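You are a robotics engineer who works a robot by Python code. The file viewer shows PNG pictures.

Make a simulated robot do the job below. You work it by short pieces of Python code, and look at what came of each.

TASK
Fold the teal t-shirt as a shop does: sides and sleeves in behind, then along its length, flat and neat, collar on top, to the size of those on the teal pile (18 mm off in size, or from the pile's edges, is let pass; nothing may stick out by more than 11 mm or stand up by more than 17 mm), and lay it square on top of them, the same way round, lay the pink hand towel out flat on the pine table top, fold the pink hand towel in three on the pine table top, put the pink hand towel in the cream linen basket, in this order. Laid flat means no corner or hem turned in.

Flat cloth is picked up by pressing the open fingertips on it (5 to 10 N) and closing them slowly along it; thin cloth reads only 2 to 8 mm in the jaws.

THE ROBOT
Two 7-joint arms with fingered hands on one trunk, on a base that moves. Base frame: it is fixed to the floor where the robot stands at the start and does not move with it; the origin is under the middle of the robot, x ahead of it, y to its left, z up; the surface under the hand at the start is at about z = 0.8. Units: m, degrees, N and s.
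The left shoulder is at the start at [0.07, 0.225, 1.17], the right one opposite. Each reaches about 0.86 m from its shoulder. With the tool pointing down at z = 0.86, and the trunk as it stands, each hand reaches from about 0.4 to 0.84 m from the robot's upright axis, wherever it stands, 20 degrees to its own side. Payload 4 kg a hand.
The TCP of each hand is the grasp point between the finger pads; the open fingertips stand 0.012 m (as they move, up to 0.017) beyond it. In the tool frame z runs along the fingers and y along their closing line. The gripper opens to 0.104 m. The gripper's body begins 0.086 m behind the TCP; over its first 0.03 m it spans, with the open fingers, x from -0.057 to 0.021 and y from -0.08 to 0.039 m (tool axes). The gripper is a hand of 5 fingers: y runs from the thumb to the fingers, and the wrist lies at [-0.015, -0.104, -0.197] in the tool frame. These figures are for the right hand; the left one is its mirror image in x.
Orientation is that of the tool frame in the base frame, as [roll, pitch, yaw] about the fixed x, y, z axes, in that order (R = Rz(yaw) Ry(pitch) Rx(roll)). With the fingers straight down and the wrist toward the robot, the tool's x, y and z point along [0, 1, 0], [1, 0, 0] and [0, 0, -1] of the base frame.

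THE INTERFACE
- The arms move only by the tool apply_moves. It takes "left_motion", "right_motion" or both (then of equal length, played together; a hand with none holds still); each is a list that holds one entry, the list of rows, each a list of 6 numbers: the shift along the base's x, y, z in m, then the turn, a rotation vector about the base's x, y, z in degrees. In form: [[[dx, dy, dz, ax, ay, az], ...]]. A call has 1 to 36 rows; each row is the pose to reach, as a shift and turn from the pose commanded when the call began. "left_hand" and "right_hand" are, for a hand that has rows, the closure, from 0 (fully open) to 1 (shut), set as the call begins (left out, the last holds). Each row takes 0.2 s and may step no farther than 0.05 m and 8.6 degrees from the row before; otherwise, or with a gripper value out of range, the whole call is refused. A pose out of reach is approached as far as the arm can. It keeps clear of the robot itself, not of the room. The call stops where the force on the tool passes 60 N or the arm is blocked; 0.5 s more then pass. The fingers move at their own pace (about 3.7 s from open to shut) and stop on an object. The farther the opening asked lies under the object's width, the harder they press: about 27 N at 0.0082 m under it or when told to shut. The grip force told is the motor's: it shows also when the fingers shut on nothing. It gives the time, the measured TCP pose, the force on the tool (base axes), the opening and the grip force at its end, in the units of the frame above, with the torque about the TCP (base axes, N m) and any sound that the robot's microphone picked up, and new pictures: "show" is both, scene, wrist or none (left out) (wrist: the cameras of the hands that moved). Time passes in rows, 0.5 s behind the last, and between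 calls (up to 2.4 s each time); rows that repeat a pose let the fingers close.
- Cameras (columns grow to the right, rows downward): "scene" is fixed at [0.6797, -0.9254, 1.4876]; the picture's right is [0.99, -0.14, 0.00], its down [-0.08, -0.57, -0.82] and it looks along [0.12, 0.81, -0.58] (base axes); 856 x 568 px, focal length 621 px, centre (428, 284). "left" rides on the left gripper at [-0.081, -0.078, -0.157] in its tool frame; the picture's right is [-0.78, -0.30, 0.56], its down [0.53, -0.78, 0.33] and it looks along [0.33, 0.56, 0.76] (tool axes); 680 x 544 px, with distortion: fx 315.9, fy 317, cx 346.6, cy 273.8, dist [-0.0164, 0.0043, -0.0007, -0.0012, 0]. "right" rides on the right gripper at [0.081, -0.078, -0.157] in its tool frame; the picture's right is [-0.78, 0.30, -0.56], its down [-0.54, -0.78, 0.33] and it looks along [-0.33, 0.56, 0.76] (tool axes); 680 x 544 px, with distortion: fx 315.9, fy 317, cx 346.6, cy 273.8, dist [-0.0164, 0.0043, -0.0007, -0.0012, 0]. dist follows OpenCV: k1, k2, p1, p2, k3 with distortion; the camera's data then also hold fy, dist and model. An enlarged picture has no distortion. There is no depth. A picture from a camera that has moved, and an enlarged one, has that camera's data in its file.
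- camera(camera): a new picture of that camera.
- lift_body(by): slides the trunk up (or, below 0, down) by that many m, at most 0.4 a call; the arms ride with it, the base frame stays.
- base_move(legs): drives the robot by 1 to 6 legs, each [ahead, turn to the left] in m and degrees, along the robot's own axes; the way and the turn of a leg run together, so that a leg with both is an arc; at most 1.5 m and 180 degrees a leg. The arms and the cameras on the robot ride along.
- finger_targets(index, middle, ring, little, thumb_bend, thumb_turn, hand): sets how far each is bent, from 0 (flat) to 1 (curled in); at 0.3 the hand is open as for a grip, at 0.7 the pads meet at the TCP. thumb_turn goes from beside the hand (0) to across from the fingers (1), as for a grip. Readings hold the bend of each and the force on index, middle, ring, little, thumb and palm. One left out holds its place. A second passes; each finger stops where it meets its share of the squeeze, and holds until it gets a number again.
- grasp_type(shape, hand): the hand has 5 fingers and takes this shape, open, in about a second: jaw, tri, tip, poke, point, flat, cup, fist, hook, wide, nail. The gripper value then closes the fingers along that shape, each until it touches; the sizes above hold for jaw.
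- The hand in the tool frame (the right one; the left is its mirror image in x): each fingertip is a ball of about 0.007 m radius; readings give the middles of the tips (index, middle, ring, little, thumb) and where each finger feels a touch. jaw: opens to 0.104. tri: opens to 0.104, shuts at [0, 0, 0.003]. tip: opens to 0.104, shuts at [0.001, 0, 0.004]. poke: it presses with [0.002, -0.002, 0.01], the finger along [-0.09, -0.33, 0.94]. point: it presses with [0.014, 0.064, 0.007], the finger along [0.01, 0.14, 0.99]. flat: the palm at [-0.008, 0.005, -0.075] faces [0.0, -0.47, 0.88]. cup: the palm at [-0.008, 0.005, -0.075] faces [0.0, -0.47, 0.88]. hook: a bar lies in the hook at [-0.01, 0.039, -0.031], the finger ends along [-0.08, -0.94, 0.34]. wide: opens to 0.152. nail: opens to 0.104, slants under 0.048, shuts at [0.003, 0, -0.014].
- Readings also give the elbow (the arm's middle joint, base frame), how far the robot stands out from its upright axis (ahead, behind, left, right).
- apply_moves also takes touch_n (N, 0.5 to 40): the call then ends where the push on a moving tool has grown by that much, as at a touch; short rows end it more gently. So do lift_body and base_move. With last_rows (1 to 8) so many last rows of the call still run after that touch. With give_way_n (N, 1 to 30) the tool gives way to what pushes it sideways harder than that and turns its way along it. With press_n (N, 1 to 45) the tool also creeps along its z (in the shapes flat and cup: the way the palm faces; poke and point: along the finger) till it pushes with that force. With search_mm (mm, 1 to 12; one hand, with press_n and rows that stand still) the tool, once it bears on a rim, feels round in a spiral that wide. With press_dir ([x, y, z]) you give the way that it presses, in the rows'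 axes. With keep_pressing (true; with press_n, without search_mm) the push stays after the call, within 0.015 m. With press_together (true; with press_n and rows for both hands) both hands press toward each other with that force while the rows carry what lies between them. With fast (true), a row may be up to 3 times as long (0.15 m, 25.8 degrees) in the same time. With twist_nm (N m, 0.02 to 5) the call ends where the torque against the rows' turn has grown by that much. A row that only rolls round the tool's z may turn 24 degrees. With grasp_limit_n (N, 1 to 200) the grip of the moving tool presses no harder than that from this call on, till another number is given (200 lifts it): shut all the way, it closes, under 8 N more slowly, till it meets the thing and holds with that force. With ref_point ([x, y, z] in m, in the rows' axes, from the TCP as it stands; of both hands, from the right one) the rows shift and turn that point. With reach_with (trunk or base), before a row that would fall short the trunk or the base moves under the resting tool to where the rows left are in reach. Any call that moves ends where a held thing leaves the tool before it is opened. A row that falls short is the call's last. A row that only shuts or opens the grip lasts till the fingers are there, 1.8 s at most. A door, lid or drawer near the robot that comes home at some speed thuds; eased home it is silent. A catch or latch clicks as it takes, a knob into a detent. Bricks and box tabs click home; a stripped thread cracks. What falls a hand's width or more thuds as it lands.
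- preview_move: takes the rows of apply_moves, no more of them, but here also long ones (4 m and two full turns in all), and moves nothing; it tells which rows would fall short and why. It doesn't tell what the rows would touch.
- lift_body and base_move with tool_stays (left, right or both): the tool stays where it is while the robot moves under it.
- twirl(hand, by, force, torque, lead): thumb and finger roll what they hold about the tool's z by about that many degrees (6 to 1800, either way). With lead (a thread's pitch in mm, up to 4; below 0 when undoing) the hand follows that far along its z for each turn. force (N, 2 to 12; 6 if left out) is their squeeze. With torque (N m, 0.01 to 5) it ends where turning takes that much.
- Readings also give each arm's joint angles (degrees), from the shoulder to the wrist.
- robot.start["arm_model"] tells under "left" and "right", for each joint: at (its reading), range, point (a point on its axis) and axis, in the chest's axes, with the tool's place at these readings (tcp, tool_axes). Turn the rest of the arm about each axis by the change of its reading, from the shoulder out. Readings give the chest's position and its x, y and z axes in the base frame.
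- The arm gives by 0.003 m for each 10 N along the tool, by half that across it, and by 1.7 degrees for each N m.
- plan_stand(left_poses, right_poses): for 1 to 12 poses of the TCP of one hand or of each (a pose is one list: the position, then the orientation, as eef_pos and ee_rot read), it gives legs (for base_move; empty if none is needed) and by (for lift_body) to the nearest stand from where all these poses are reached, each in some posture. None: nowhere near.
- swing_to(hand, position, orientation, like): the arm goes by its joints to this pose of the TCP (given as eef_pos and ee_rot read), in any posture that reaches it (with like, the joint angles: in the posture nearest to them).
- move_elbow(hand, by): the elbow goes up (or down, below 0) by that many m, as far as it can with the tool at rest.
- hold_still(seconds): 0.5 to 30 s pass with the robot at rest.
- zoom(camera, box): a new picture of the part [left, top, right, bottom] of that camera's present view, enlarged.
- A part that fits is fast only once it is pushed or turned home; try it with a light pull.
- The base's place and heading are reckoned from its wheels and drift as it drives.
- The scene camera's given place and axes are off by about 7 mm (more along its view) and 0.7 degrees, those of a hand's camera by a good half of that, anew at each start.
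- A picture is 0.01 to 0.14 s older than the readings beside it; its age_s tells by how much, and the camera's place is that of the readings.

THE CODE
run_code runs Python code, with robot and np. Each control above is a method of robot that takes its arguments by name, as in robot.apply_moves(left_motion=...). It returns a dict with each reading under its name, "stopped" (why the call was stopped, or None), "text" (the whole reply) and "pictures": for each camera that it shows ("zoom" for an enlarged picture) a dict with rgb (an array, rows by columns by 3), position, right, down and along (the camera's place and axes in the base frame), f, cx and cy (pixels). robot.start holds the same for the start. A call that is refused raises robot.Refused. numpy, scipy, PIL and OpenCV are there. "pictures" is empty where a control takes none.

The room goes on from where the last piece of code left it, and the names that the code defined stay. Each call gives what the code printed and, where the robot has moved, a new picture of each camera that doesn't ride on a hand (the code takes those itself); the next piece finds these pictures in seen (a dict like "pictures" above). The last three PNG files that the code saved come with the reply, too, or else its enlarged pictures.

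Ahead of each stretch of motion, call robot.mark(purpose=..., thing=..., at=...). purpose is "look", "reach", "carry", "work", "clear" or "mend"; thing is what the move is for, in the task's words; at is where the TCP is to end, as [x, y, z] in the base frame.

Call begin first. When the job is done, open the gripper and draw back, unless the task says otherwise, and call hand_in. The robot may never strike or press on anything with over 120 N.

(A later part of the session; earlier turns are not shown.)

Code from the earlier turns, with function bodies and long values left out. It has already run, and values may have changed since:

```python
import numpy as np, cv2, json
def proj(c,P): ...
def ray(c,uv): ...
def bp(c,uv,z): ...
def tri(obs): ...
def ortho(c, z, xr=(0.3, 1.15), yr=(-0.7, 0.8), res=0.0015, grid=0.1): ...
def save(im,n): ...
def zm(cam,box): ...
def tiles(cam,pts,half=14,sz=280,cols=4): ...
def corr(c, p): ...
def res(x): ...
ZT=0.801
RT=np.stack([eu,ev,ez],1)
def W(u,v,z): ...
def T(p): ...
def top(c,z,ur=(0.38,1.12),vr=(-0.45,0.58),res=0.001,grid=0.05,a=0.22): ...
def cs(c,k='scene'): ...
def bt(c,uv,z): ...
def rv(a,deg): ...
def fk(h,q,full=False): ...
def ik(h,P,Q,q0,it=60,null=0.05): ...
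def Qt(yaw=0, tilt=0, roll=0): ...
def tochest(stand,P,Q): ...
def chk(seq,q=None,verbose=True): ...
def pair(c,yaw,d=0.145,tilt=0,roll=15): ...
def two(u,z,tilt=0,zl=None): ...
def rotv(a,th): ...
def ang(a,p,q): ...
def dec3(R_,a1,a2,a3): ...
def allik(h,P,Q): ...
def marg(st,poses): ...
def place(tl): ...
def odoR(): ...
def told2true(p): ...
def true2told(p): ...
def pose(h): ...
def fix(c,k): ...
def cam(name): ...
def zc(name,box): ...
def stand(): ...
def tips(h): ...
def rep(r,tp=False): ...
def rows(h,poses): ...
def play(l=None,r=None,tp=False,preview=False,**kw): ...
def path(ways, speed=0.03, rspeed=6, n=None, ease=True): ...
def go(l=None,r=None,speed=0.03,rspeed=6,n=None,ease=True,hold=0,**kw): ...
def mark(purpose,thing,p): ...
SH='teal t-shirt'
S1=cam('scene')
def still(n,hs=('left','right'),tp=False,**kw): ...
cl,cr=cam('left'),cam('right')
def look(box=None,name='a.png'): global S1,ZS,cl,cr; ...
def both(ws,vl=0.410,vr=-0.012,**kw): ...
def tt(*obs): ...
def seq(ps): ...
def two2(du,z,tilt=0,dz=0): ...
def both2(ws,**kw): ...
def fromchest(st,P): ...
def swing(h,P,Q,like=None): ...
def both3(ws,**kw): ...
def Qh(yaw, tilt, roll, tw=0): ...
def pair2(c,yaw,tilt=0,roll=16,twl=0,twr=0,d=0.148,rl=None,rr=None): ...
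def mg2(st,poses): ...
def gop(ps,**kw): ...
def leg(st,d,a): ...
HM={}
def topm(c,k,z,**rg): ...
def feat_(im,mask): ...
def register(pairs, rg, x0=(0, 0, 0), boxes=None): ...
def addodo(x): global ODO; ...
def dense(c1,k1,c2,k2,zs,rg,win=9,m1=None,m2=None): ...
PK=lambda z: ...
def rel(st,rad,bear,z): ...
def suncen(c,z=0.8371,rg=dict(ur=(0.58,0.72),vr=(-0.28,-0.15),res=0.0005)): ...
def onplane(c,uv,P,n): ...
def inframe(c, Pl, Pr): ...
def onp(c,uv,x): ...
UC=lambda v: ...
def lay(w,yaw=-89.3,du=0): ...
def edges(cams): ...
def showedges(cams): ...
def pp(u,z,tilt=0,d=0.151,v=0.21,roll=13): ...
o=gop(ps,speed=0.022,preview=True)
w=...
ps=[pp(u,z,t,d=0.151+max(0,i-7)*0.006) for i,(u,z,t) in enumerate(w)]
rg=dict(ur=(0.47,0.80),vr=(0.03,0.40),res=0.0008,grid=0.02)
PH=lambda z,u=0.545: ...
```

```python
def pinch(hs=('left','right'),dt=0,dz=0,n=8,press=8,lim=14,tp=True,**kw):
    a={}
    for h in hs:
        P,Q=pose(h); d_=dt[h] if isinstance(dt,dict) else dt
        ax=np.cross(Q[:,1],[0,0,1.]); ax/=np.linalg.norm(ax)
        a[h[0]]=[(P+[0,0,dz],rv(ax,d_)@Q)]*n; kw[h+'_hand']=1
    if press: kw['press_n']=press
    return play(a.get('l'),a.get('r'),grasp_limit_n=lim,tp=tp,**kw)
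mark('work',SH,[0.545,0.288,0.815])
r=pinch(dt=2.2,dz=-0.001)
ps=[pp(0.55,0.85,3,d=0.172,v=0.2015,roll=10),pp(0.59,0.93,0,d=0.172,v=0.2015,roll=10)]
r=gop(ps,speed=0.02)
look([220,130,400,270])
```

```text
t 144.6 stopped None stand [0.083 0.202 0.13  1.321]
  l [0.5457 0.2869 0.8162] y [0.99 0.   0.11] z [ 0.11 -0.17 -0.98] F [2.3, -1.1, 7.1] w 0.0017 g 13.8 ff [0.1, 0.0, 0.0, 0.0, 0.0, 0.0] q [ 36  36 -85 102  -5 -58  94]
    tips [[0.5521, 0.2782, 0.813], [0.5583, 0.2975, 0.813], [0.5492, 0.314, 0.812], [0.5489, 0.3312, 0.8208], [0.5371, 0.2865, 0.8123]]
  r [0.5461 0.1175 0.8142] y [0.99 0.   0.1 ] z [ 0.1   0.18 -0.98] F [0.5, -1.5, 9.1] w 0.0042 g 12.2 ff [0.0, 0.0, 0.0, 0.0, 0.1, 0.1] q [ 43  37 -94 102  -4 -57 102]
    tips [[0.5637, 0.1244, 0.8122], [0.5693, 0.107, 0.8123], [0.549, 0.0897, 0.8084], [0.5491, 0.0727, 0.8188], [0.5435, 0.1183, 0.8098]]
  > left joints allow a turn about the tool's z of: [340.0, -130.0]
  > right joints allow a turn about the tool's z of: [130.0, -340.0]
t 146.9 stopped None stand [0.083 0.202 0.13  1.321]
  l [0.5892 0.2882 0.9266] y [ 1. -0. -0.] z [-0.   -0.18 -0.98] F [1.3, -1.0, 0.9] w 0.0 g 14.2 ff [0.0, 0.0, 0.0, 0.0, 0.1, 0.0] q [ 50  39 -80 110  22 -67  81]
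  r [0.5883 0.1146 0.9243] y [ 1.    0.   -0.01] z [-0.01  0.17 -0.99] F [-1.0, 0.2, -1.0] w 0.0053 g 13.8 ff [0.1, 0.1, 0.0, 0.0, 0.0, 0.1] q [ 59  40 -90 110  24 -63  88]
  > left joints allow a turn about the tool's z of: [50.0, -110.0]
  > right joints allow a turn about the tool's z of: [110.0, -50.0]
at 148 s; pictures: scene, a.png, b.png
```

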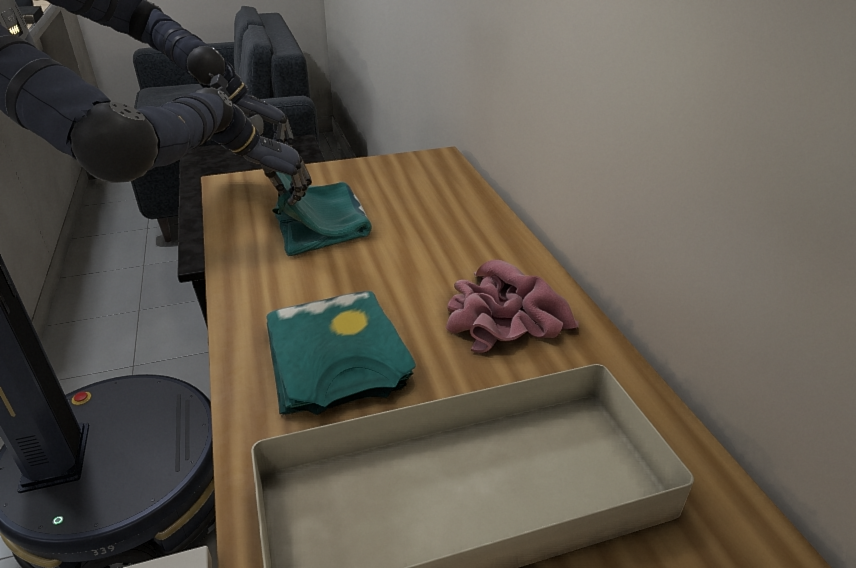

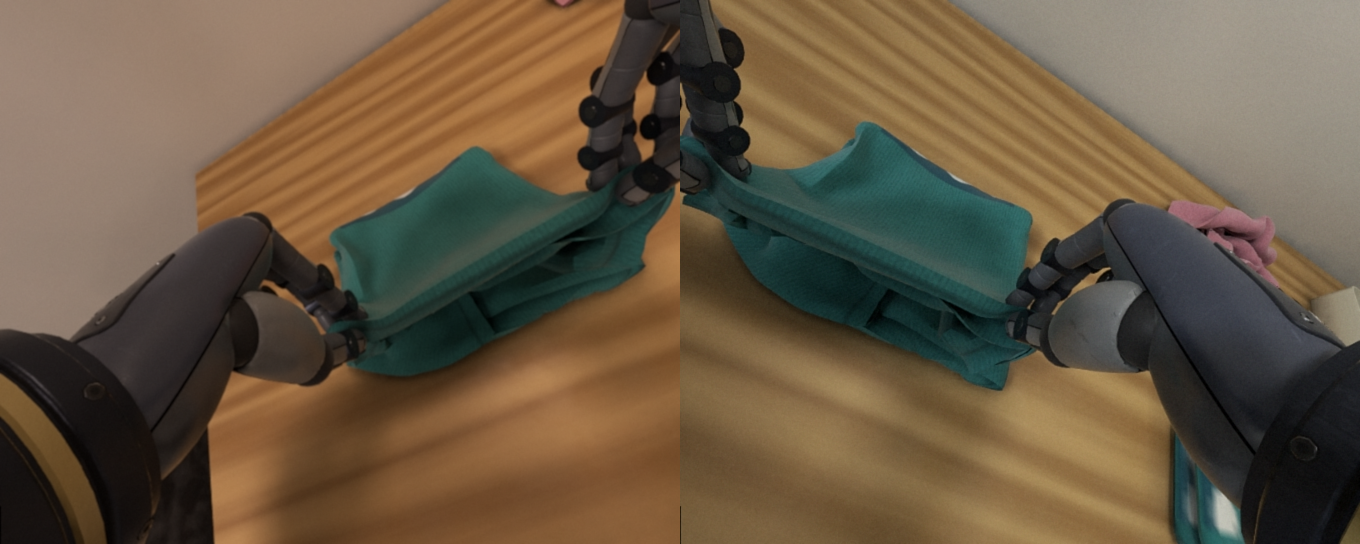

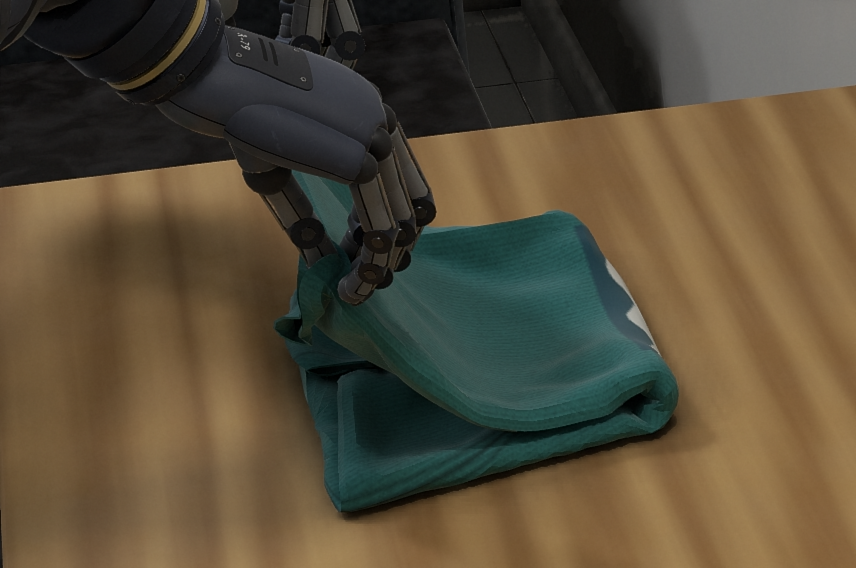

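```python
PHH=lambda u,z,t=0,d=0.172: pp(u,z,t,d=d,v=0.2015,roll=10)
ps=[PHH(0.64,1.05),PHH(0.64,1.2,8),PHH(0.61,1.355,18)]
o=gop(ps,speed=0.03,preview=True)
if 'every row' in o['text']:
    mark('mend',SH,ps[-1]['left'][0])
    r=gop(ps,speed=0.03)
    look([150,0,450,260])
```

```text
every row is in reach
left fingertips at the last pose, as now bent (base frame): [[0.567, 0.375, 1.353], [0.569, 0.393, 1.353], [0.558, 0.408, 1.351], [0.554, 0.425, 1.36], [0.552, 0.38, 1.349]]
right fingertips at the last pose, as now bent (base frame): [[0.601, 0.22, 1.356], [0.609, 0.204, 1.357], [0.603, 0.186, 1.353], [0.605, 0.168, 1.363], [0.589, 0.211, 1.354]]
t 153.9 stopped None stand [0.083 0.202 0.13  1.319]
  l [0.6101 0.287  1.3543] y [0.95 0.   0.31] z [ 0.3  -0.17 -0.94] F [2.1, 1.1, -1.3] w 0.0 g 14.7 ff [0.0, 0.0, 0.0, 0.0, 0.0, 0.0] q [ 94  35 -57 118  56 -99  72]
  r [0.6099 0.115  1.3546] y [ 0.95 -0.    0.31] z [ 0.31  0.17 -0.94] F [0.9, 0.2, -1.4] w 0.0053 g 13.8 ff [0.0, 0.1, 0.0, 0.0, 0.1, 0.0] q [102  39 -66 119  60 -92  76]
  > left joints allow a turn about the tool's z of: [220.0, -140.0]
  > right joints allow a turn about the tool's z of: [140.0, -220.0]
at 155 s; pictures: scene, a.png, b.png
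```

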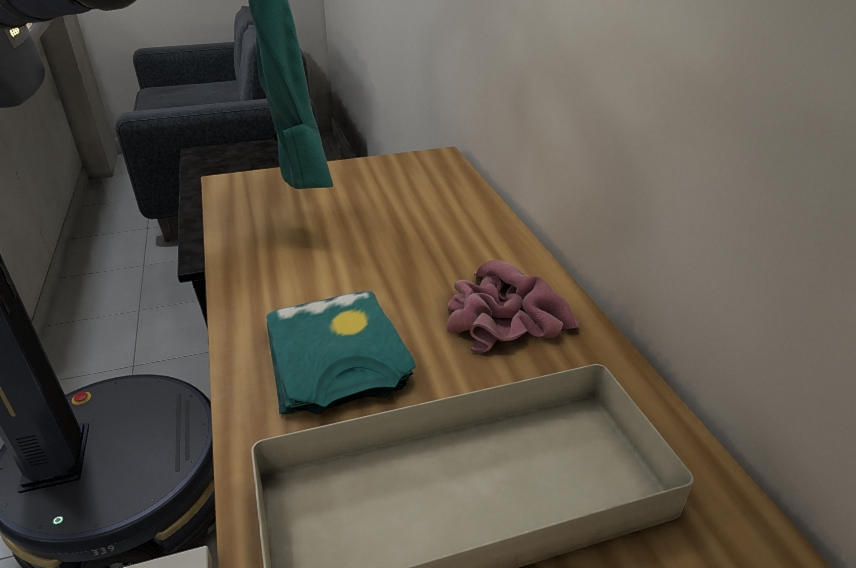

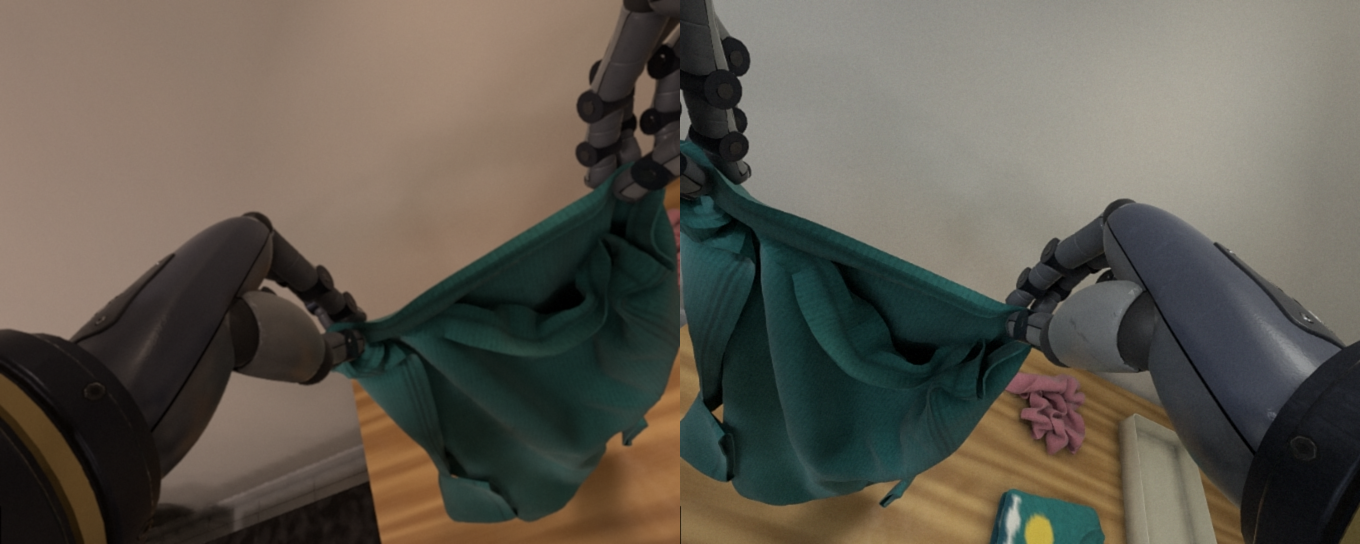

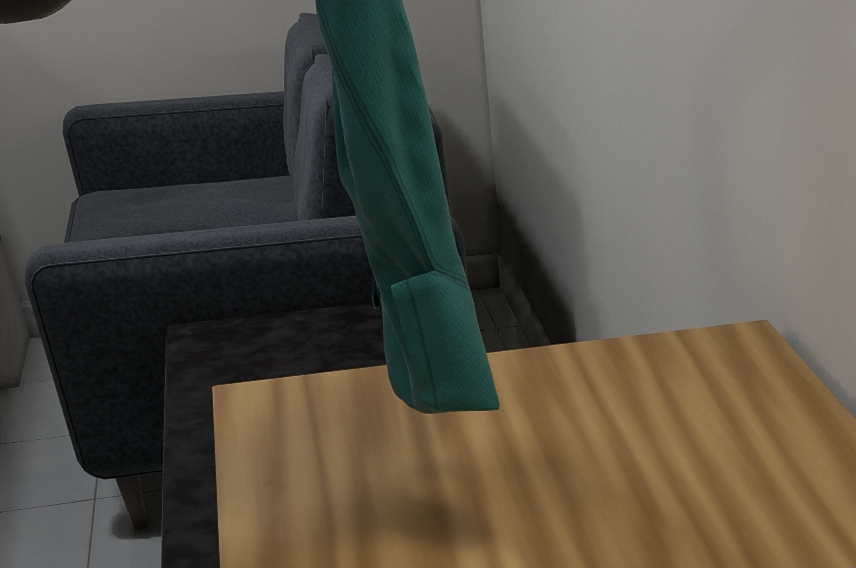

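```python
print('counter foot',bt(S1,(20,385),0.0),bt(S1,(75,215),0.0))
mark('mend',SH,[0.60,0.287,1.10])
r=rep(robot.base_move(legs=[[-0.12,0]]))
ps=[PHH(0.445,1.31,14),PHH(0.45,1.265,10),PHH(0.52,1.19,5),PHH(0.61,1.10,0)]
o=gop(ps,speed=0.025,preview=True)
if 'every row' in o['text']:
    r=gop(ps,speed=0.025)
    look([170,40,420,270])
```

```text
counter foot [-0.3078  0.8358  0.    ] [-0.294   2.0674  0.    ]
t 156.5 stopped None stand [-0.035  0.203  0.03   1.319]
  l [0.4928 0.2865 1.3537] y [0.95 0.   0.31] z [ 0.3  -0.17 -0.94] F [2.8, 1.0, 0.5] w 0.0 g 13.7 ff [0.1, 0.0, 0.0, 0.1, 0.0, 0.1] q [ 94  35 -57 118  56 -99  72]
  r [0.4932 0.1145 1.3544] y [ 0.95 -0.    0.31] z [ 0.31  0.17 -0.94] F [0.0, 0.0, -0.7] w 0.0053 g 13.9 ff [0.1, 0.0, 0.1, 0.0, 0.0, 0.0] q [102  39 -66 118  60 -92  76]
every row is in reach
left fingertips at the last pose, as now bent (base frame): [[0.564, 0.376, 1.097], [0.567, 0.391, 1.096], [0.554, 0.408, 1.096], [0.553, 0.425, 1.105], [0.549, 0.379, 1.098]]
right fingertips at the last pose, as now bent (base frame): [[0.599, 0.22, 1.097], [0.606, 0.203, 1.096], [0.6, 0.185, 1.095], [0.605, 0.169, 1.105], [0.587, 0.211, 1.099]]
t 160.4 stopped None stand [-0.035  0.203  0.03   1.319]
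  l [0.6087 0.2879 1.1005] y [ 1. -0. -0.] z [-0.   -0.18 -0.98] F [1.0, -1.4, 0.7] w 0.0 g 13.9 ff [0.0, 0.0, 0.1, 0.0, 0.1, 0.0] q [ 74  31 -71  90  50 -72  61]
  r [0.6087 0.1156 1.0998] y [ 1. -0.  0.] z [ 0.    0.18 -0.98] F [-0.8, -0.1, -1.1] w 0.0053 g 14.1 ff [0.1, 0.1, 0.0, 0.1, 0.0, 0.0] q [ 79  32 -79  91  53 -68  65]
  > left joints allow a turn about the tool's z of: [110.0, -110.0]
  > right joints allow a turn about the tool's z of: [110.0, -120.0]
at 161 s; pictures: scene, a.png, b.png
```

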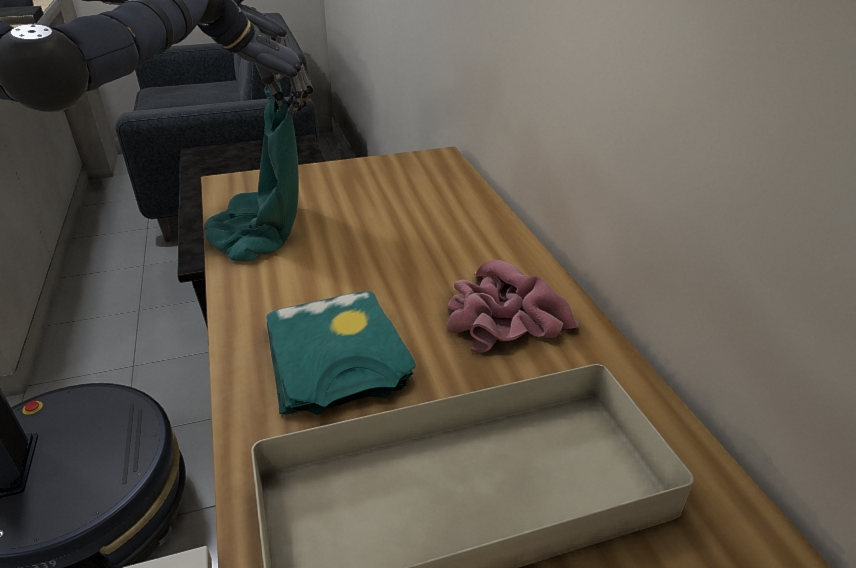

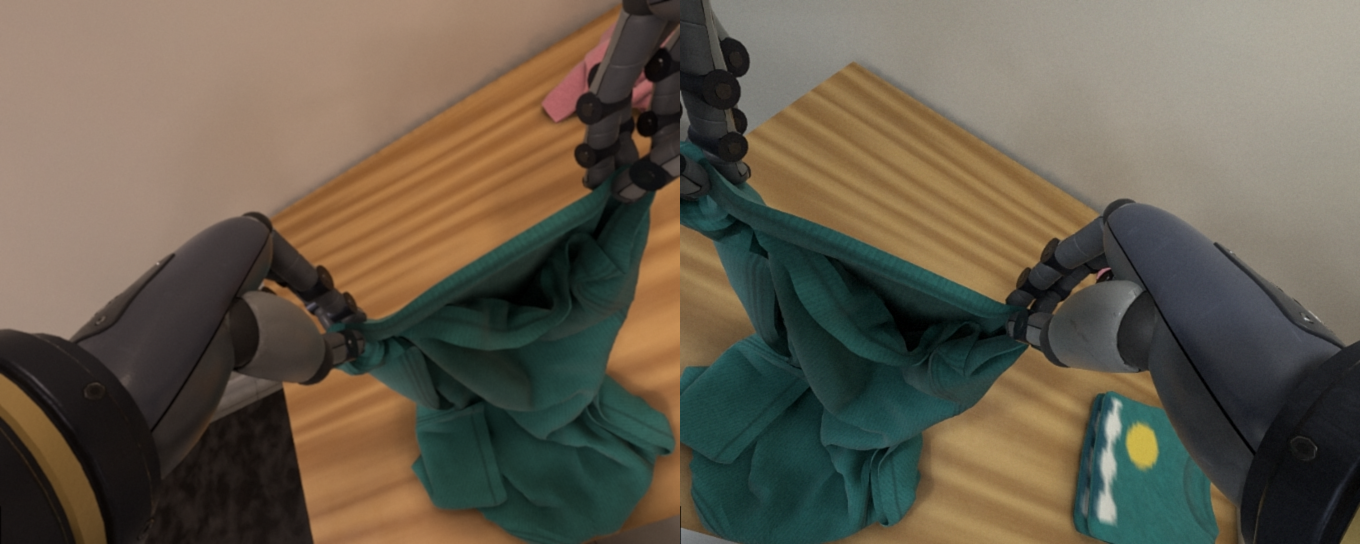

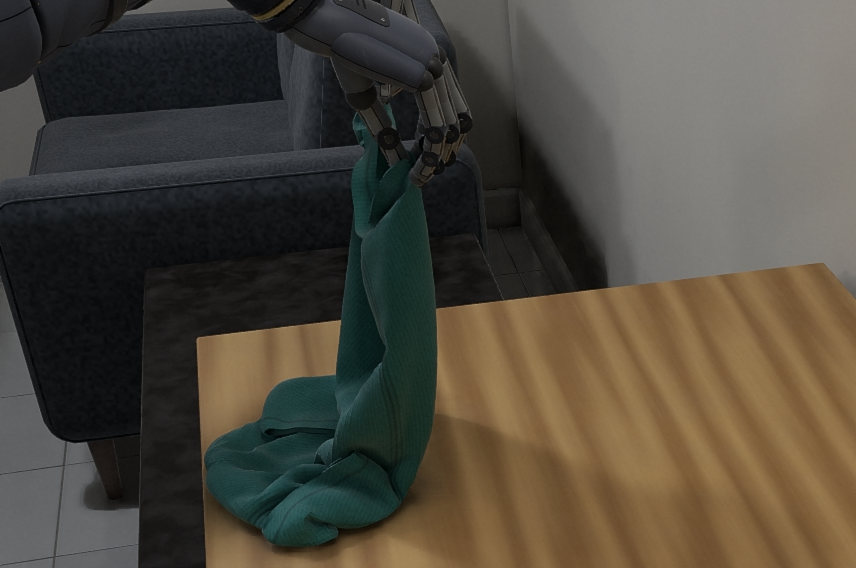

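```python
mark('mend',SH,[0.93,0.287,0.835])
r=gop([PHH(0.66,1.065)],speed=0.025)
r=rep(robot.base_move(legs=[[0.23,0]],tool_stays='both'))
r=rep(robot.lift_body(by=-0.12,tool_stays='both'))
ps=[PHH(0.76,0.975),PHH(0.86,0.885),PHH(0.93,0.835)]
o=gop(ps,speed=0.025,preview=True)
if 'every row' in o['text']:
    r=gop(ps,speed=0.025)
    look([190,140,490,320])
```

```text
t 162.2 stopped None stand [-0.035  0.203  0.03   1.319]
  l [0.6605 0.2872 1.065 ] y [1.   0.01 0.  ] z [ 0.   -0.17 -0.99] F [0.0, -0.7, 0.5] w 0.0 g 13.6 ff [0.0, 0.0, 0.0, 0.1, 0.1, 0.1] q [ 72  24 -72  75  49 -65  55]
  r [0.6599 0.1156 1.0656] y [ 1. -0. -0.] z [ 0.    0.18 -0.98] F [0.2, 0.2, -1.2] w 0.0053 g 14.4 ff [0.0, 0.1, 0.0, 0.1, 0.1, 0.1] q [ 76  26 -79  75  53 -61  57]
  > left joints allow a turn about the tool's z of: [80.0, -80.0]
  > right joints allow a turn about the tool's z of: [80.0, -80.0]
t 167.7 stopped None stand [ 0.198  0.204 -0.27   1.319]
  l [0.665  0.2834 1.0647] y [ 1.   -0.01 -0.  ] z [-0.   -0.17 -0.99] F [3.3, -0.7, 0.3] w 0.0 g 14.4 ff [0.0, 0.0, 0.1, 0.0, 0.0, 0.1] q [ 64  42 -74 129  38 -86  84]
  r [0.6637 0.1124 1.0659] y [ 1.   -0.01  0.  ] z [ 0.    0.18 -0.98] F [-0.7, -0.1, -1.5] w 0.0053 g 13.9 ff [0.0, 0.0, 0.0, 0.1, 0.0, 0.0] q [ 71  44 -82 129  40 -81  88]
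t 170.2 stopped None stand [ 0.198  0.204 -0.27   1.198]
  l [0.6651 0.2834 1.0655] y [ 1.   -0.01 -0.  ] z [-0.   -0.17 -0.99] F [2.0, -1.1, -0.1] w 0.0 g 13.8 ff [0.1, 0.0, 0.0, 0.0, 0.0, 0.0] q [ 78  40 -64 129  57 -97  82]
  r [0.6632 0.1125 1.0664] y [ 1.   -0.01  0.  ] z [ 0.    0.18 -0.98] F [-0.2, -1.0, -0.5] w 0.0053 g 14.0 ff [0.0, 0.1, 0.0, 0.0, 0.0, 0.0] q [ 85  43 -71 130  60 -91  85]
every row is in reach
left fingertips at the last pose, as now bent (base frame): [[0.881, 0.427, 0.83], [0.884, 0.443, 0.83], [0.871, 0.459, 0.829], [0.87, 0.476, 0.839], [0.866, 0.432, 0.831]]
right fingertips at the last pose, as now bent (base frame): [[0.916, 0.271, 0.831], [0.923, 0.255, 0.83], [0.918, 0.237, 0.829], [0.923, 0.22, 0.839], [0.905, 0.263, 0.833]]
t 174.1 stopped None stand [ 0.198  0.204 -0.27   1.2  ]
  l [0.9298 0.2881 0.8344] y [ 1. -0.  0.] z [ 0.   -0.17 -0.99] F [1.9, 0.0, 1.0] w 0.0 g 14.2 ff [0.0, 0.1, 0.1, 0.1, 0.0, 0.1] q [ 65  16 -72  54  46 -49  47]
  r [0.9298 0.1154 0.8343] y [ 1.  0. -0.] z [-0.    0.18 -0.98] F [-0.4, 0.0, -0.3] w 0.0053 g 13.7 ff [0.0, 0.0, 0.0, 0.0, 0.0, 0.0] q [ 69  16 -80  52  53 -46  48]
  > left joints allow a turn about the tool's z of: [50.0, -50.0]
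  > right joints allow a turn about the tool's z of: [50.0, -50.0]
at 174 s; pictures: scene, a.png, b.png
```

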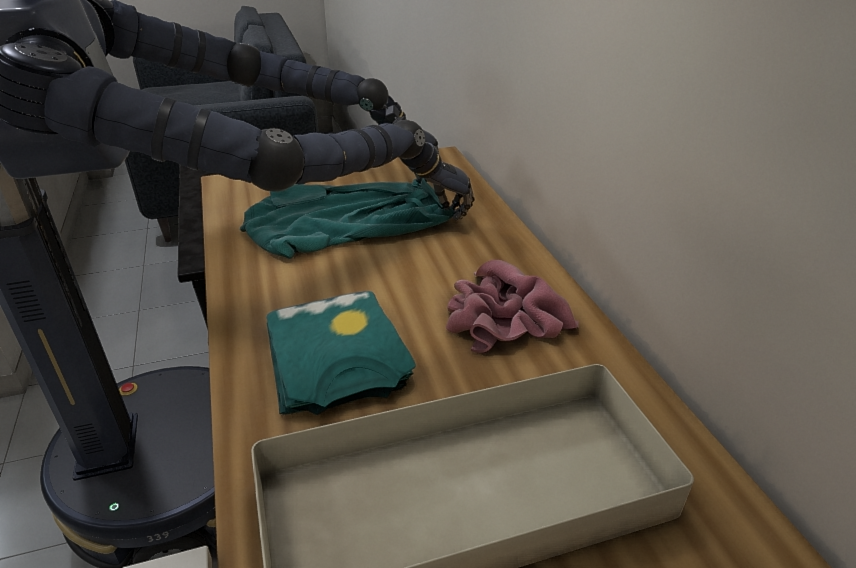

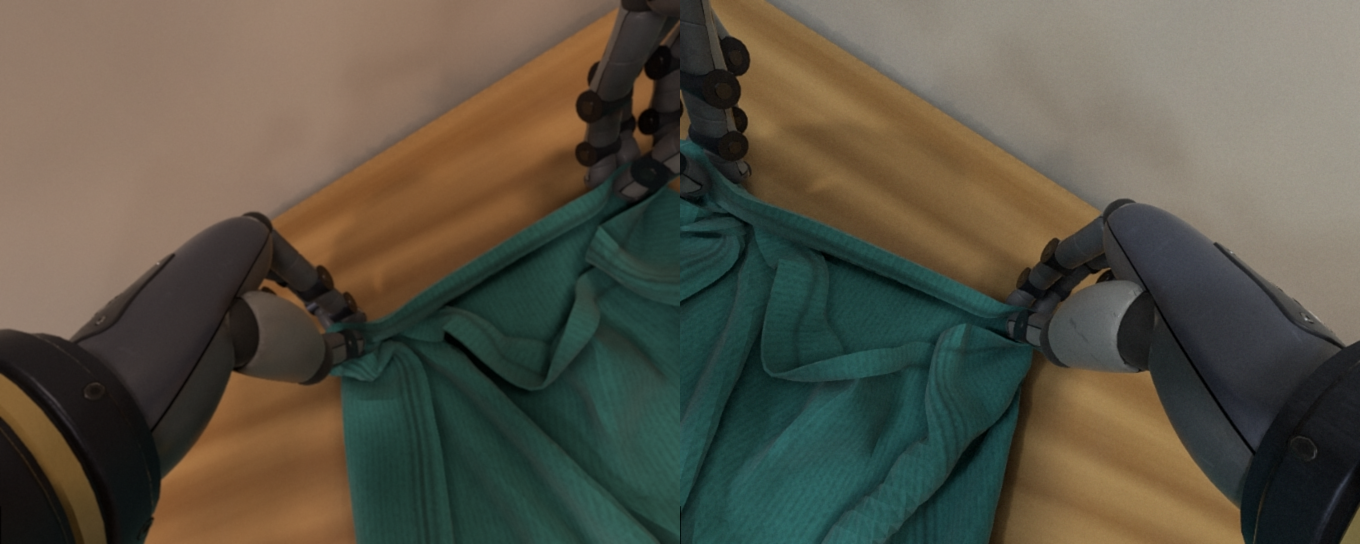

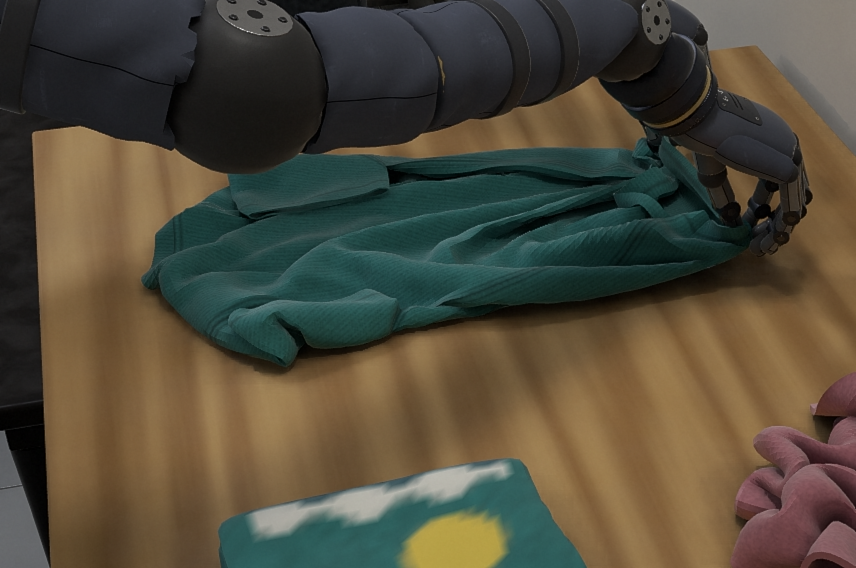

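```python
print(stand(), pose('left')[0], pose('right')[0])
```

```text
(0.19789641054906557, 0.20395229295845255, -0.2695265438615778, 1.1995) [0.92980132 0.2880561  0.8344    ] [0.92979045 0.11540327 0.8343    ]
at 174 s; pictures: none, as the robot has not moved
```

```python
look(box=[60,20,520,330])
T1=top(ZS,0.806,ur=(0.40,1.08),vr=(-0.15,0.55),res=0.0008)
save(T1,'c.png')
print(S1['position'])
```

```text
[ 0.68300774 -0.91936594  1.48310101]
at 174 s; pictures: a.png, b.png, c.png
```

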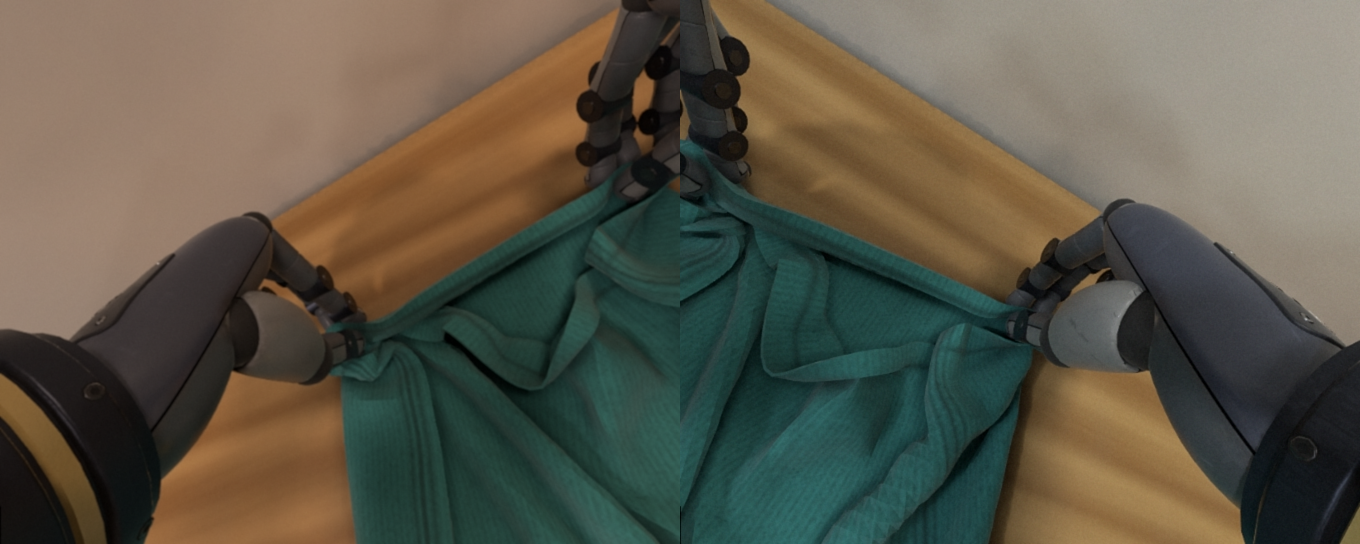

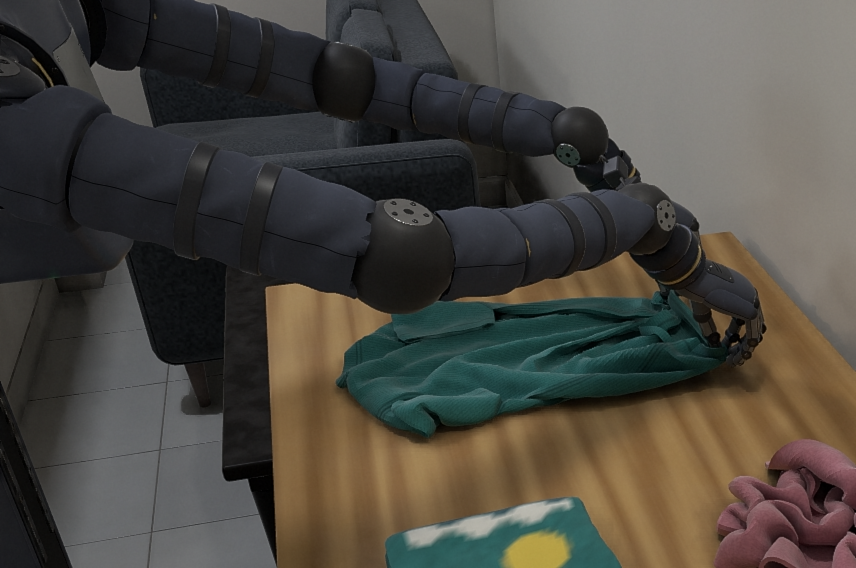

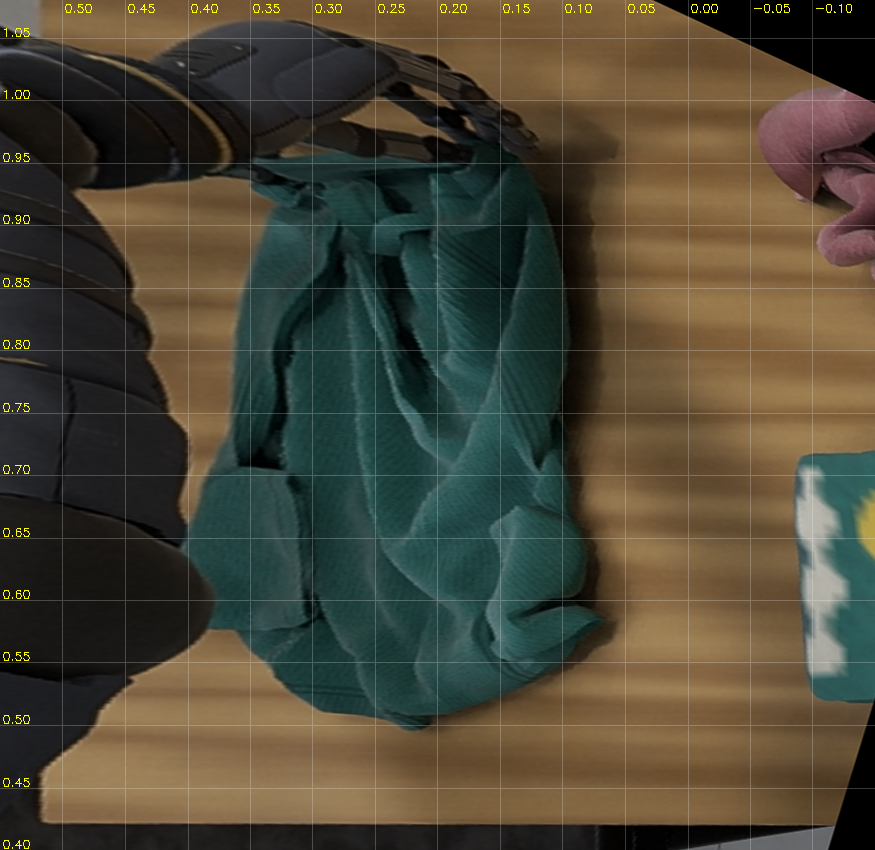

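```python
mark('mend',SH,[0.89,0.31,0.92])
a=PHH(0.934,0.830); 
r=gop([a],n=6,left_hand=0.55,right_hand=0.55,ease=False)
b=PHH(0.935,0.86,0,0.18); c=PHH(0.89,0.92,0,0.22)
r=gop([b,c],speed=0.025)
look(box=[200,130,480,300])
save(np.hstack([top(cl,0.808,ur=(0.70,1.05),vr=(0.0,0.42),res=0.0006),top(cr,0.808,ur=(0.70,1.05),vr=(0.0,0.42),res=0.0006)]),'c.png')
```

```text
t 175.9 stopped None stand [ 0.198  0.204 -0.27   1.2  ]
  l [0.9339 0.2871 0.8297] y [ 1.  0. -0.] z [ 0.   -0.18 -0.98] F [0.2, 1.4, 0.7] w 0.0456 g 0.0 ff [0.0, 0.0, 0.0, 0.1, 0.1, 0.1] q [ 65  15 -72  51  47 -48  45]
  r [0.9348 0.1158 0.8303] y [1.   0.   0.01] z [ 0.    0.17 -0.99] F [-0.7, -0.3, -0.3] w 0.0459 g 0.2 ff [0.0, 0.1, 0.0, 0.0, 0.1, 0.0] q [ 68  15 -80  50  52 -45  47]
  > left joints allow a turn about the tool's z of: [40.0, -50.0]
  > right joints allow a turn about the tool's z of: [50.0, -40.0]
t 177.8 stopped None stand [ 0.198  0.204 -0.27   1.199]
  l [0.8905 0.3118 0.92  ] y [ 1.  0. -0.] z [-0.   -0.17 -0.99] F [0.5, 0.4, 2.3] w 0.0456 g 0.0 ff [0.1, 0.0, 0.0, 0.1, 0.0, 0.0] q [ 70  28 -72  76  49 -62  53]
  r [0.8897 0.0909 0.92  ] y [ 1.   -0.01 -0.  ] z [-0.    0.18 -0.98] F [0.0, -1.1, -1.1] w 0.0459 g 0.0 ff [0.0, 0.1, 0.0, 0.1, 0.1, 0.0] q [ 74  29 -79  76  52 -58  56]
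  > left joints allow a turn about the tool's z of: [80.0, -90.0]
  > right joints allow a turn about the tool's z of: [90.0, -80.0]
at 178 s; pictures: scene, a.png, b.png, c.png
```

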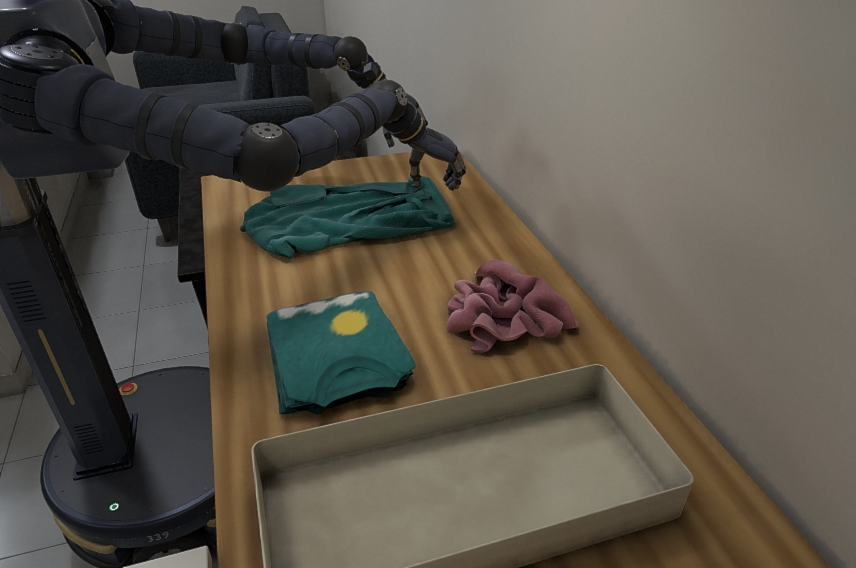

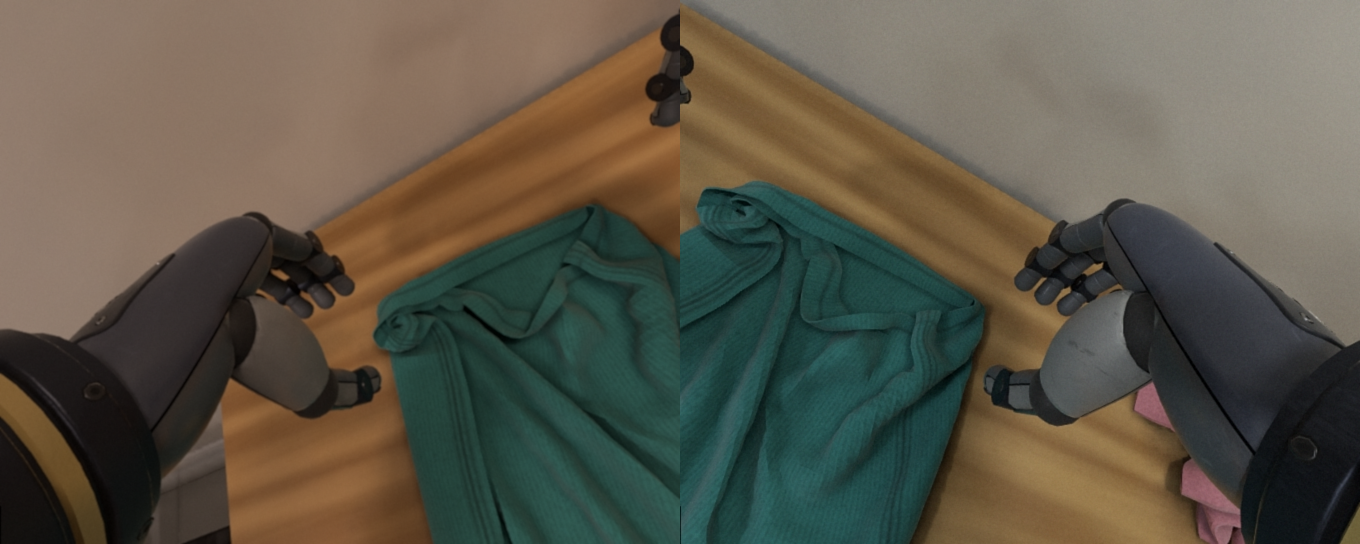

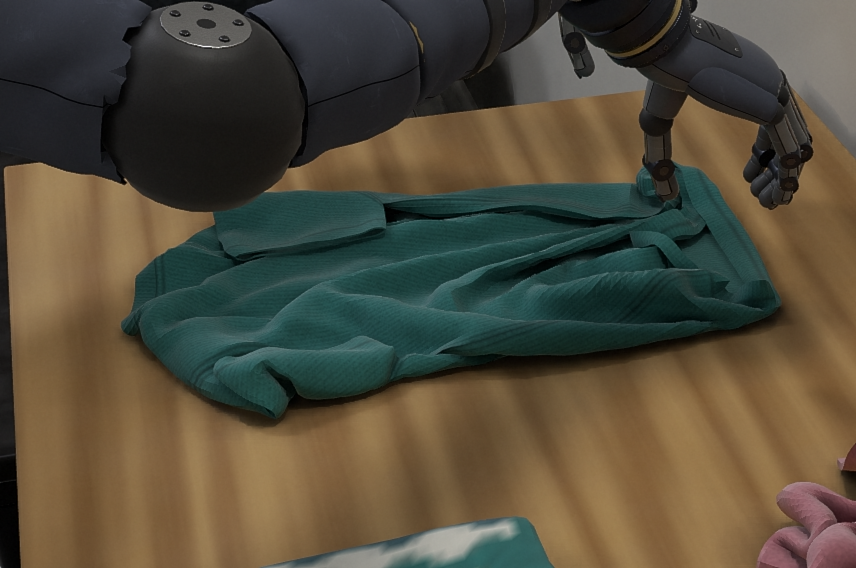

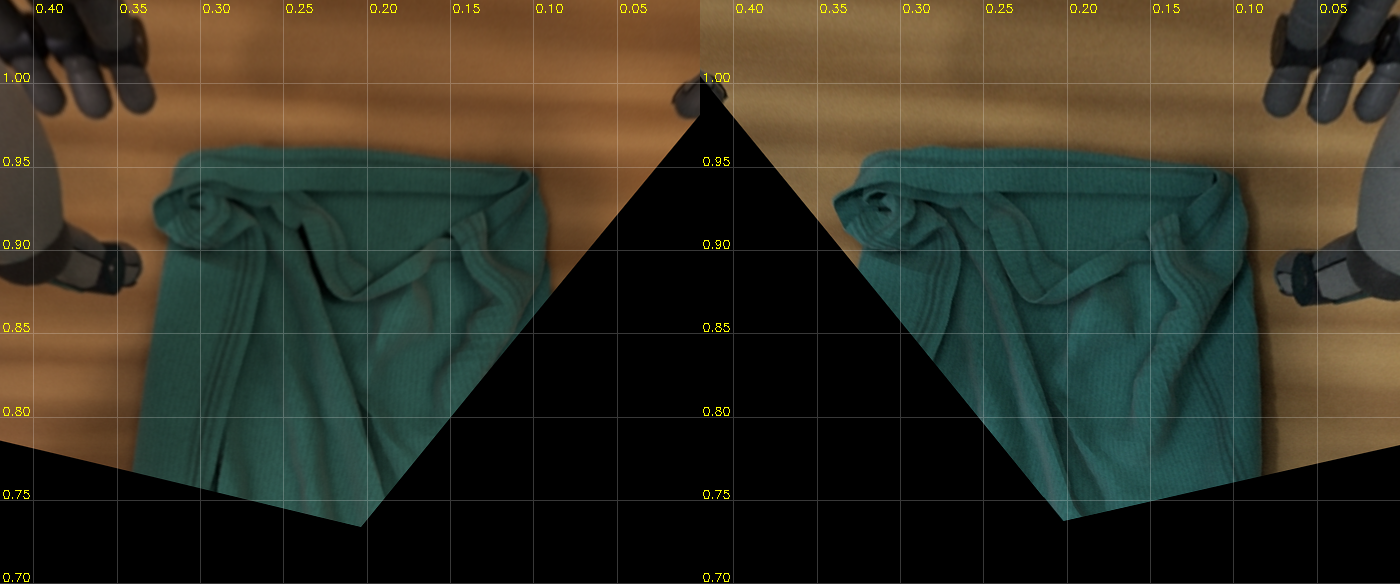

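```python
L1=zc('left',[350,260,560,428]); R1=zc('right',[0,160,210,328]); 
L2=zc('left',[500,190,680,334]); R2=zc('right',[150,270,330,414])
save(np.hstack([L1['rgb'],R1['rgb']]),'a.png'); save(np.hstack([L2['rgb'],R2['rgb']]),'b.png')
ZS=zc('scene',[380,160,470,240]); save(ZS['rgb'],'c.png')
print(L1['rgb'].shape,ZS['rgb'].shape)
```

```text
(545, 680, 3) (568, 856, 3)
at 178 s; pictures: a.png, b.png, c.png
```

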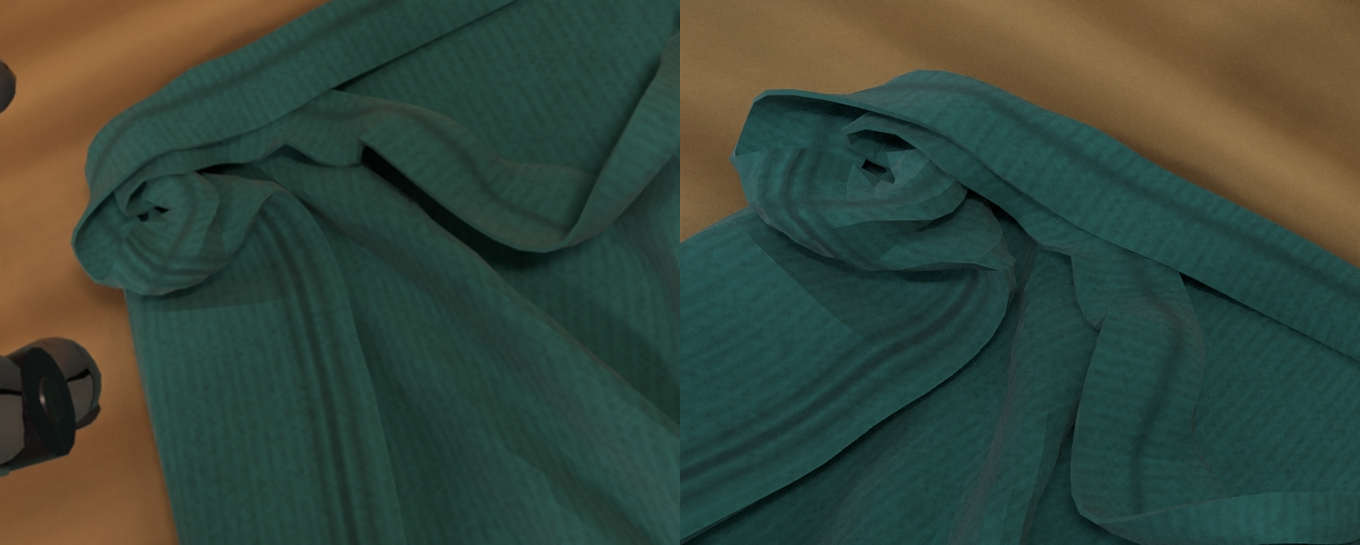

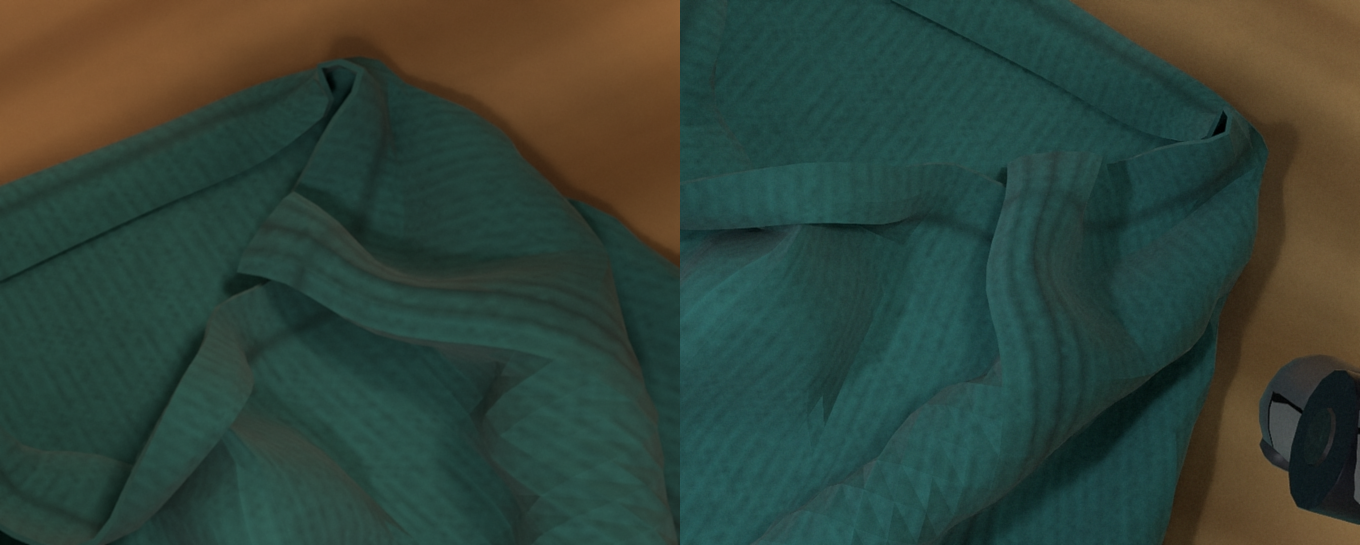

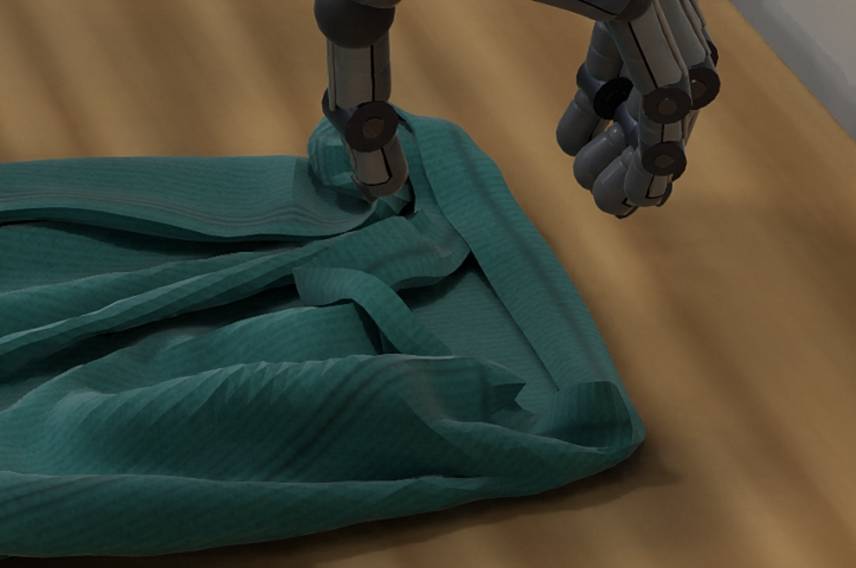

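```python
ZSh=ZS
print('R seam hem end a',tt((L2,(238,270)),(R2,(1008-680,160))))
print('R seam hem end b',tt((L2,(293,192)),(R2,(1102-680,157))))
print('R fold corner',tt((L2,(322,69)),(R2,(1220-680,113))))
print('L knot hole',tt((L1,(152,212)),(R1,(878-680,172))))
print('L flap tip',tt((L1,(277,186)),(R1,(1012-680,268))))
print('L outer tip',tt((L1,(74,238)),(R1,(762-680,92))))
print('back hem kink',tt((L1,(363,143)),(R1,(1102-680,320))))
# dense stereo for heights
def hmap(ca,cb,ur,vr,res=0.001,zs=np.arange(0.800,0.850,0.001),win=13):
    def g(c,z):
        im=cv2.cvtColor(top(c,z,ur=ur,vr=vr,res=res,grid=0),cv2.COLOR_RGB2GRAY).astype(np.float32)
        m=cv2.GaussianBlur(im,(0,0),6); return (cv2.GaussianBlur(im,(0,0),0.7)-m)/(m+10)
    best=None
    sc=[]
    for z in zs:
        A,B=g(ca,z),g(cb,z); f=lambda x: cv2.GaussianBlur(x,(0,0),win/3)
        sc.append(f(A*B)/np.sqrt(f(A*A)*f(B*B)+1e-9))
    sc=np.array(sc); return zs[sc.argmax(0)],sc.max(0)
Lw=zc('left',[360,190,680,446]); Rw=zc('right',[0,170,320,426])
ur=(0.80,0.98); vr=(0.07,0.35)
H,C=hmap(Lw,Rw,ur,vr,res=0.0005,win=21)
hm=cv2.applyColorMap(np.uint8(np.clip((H-0.8)/0.05,0,1)*255),cv2.COLORMAP_JET)[...,::-1].copy(); hm[C<0.45]=0
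save(np.vstack([top(Rw,0.815,ur=ur,vr=vr,res=0.0005,grid=0.02),hm]),'a.png')
```

```text
[0.91   0.1523 0.8121] [[0.5, 0.7], [0.4, -0.8]]
R seam hem end a [0.91003641 0.15227478 0.81206215]
[0.9195 0.1338 0.8147] [[1.2, 1.6], [0.9, -1.7]]
R seam hem end b [0.91954281 0.13378447 0.81474463]
[0.9407 0.1134 0.8199] [[1.2, 1.8], [0.9, -1.8]]
R fold corner [0.94068963 0.11344452 0.81991887]
[0.9183 0.2994 0.8246] [[1.1, 2.0], [1.6, -2.3]]
L knot hole [0.9182595  0.29935172 0.82455313]
[0.9117 0.2655 0.8204] [[-0.2, -0.4], [-0.3, 0.5]]
L flap tip [0.9116674  0.26550833 0.8204091 ]
[0.918  0.3206 0.8357] [[-0.6, -1.2], [-1.0, 1.4]]
L outer tip [0.91798912 0.32055161 0.83574682]
[0.9086 0.2405 0.8263] [[2.2, 3.7], [2.5, -4.0]]
back hem kink [0.90860946 0.24046084 0.82627343]
at 178 s; pictures: a.png
```

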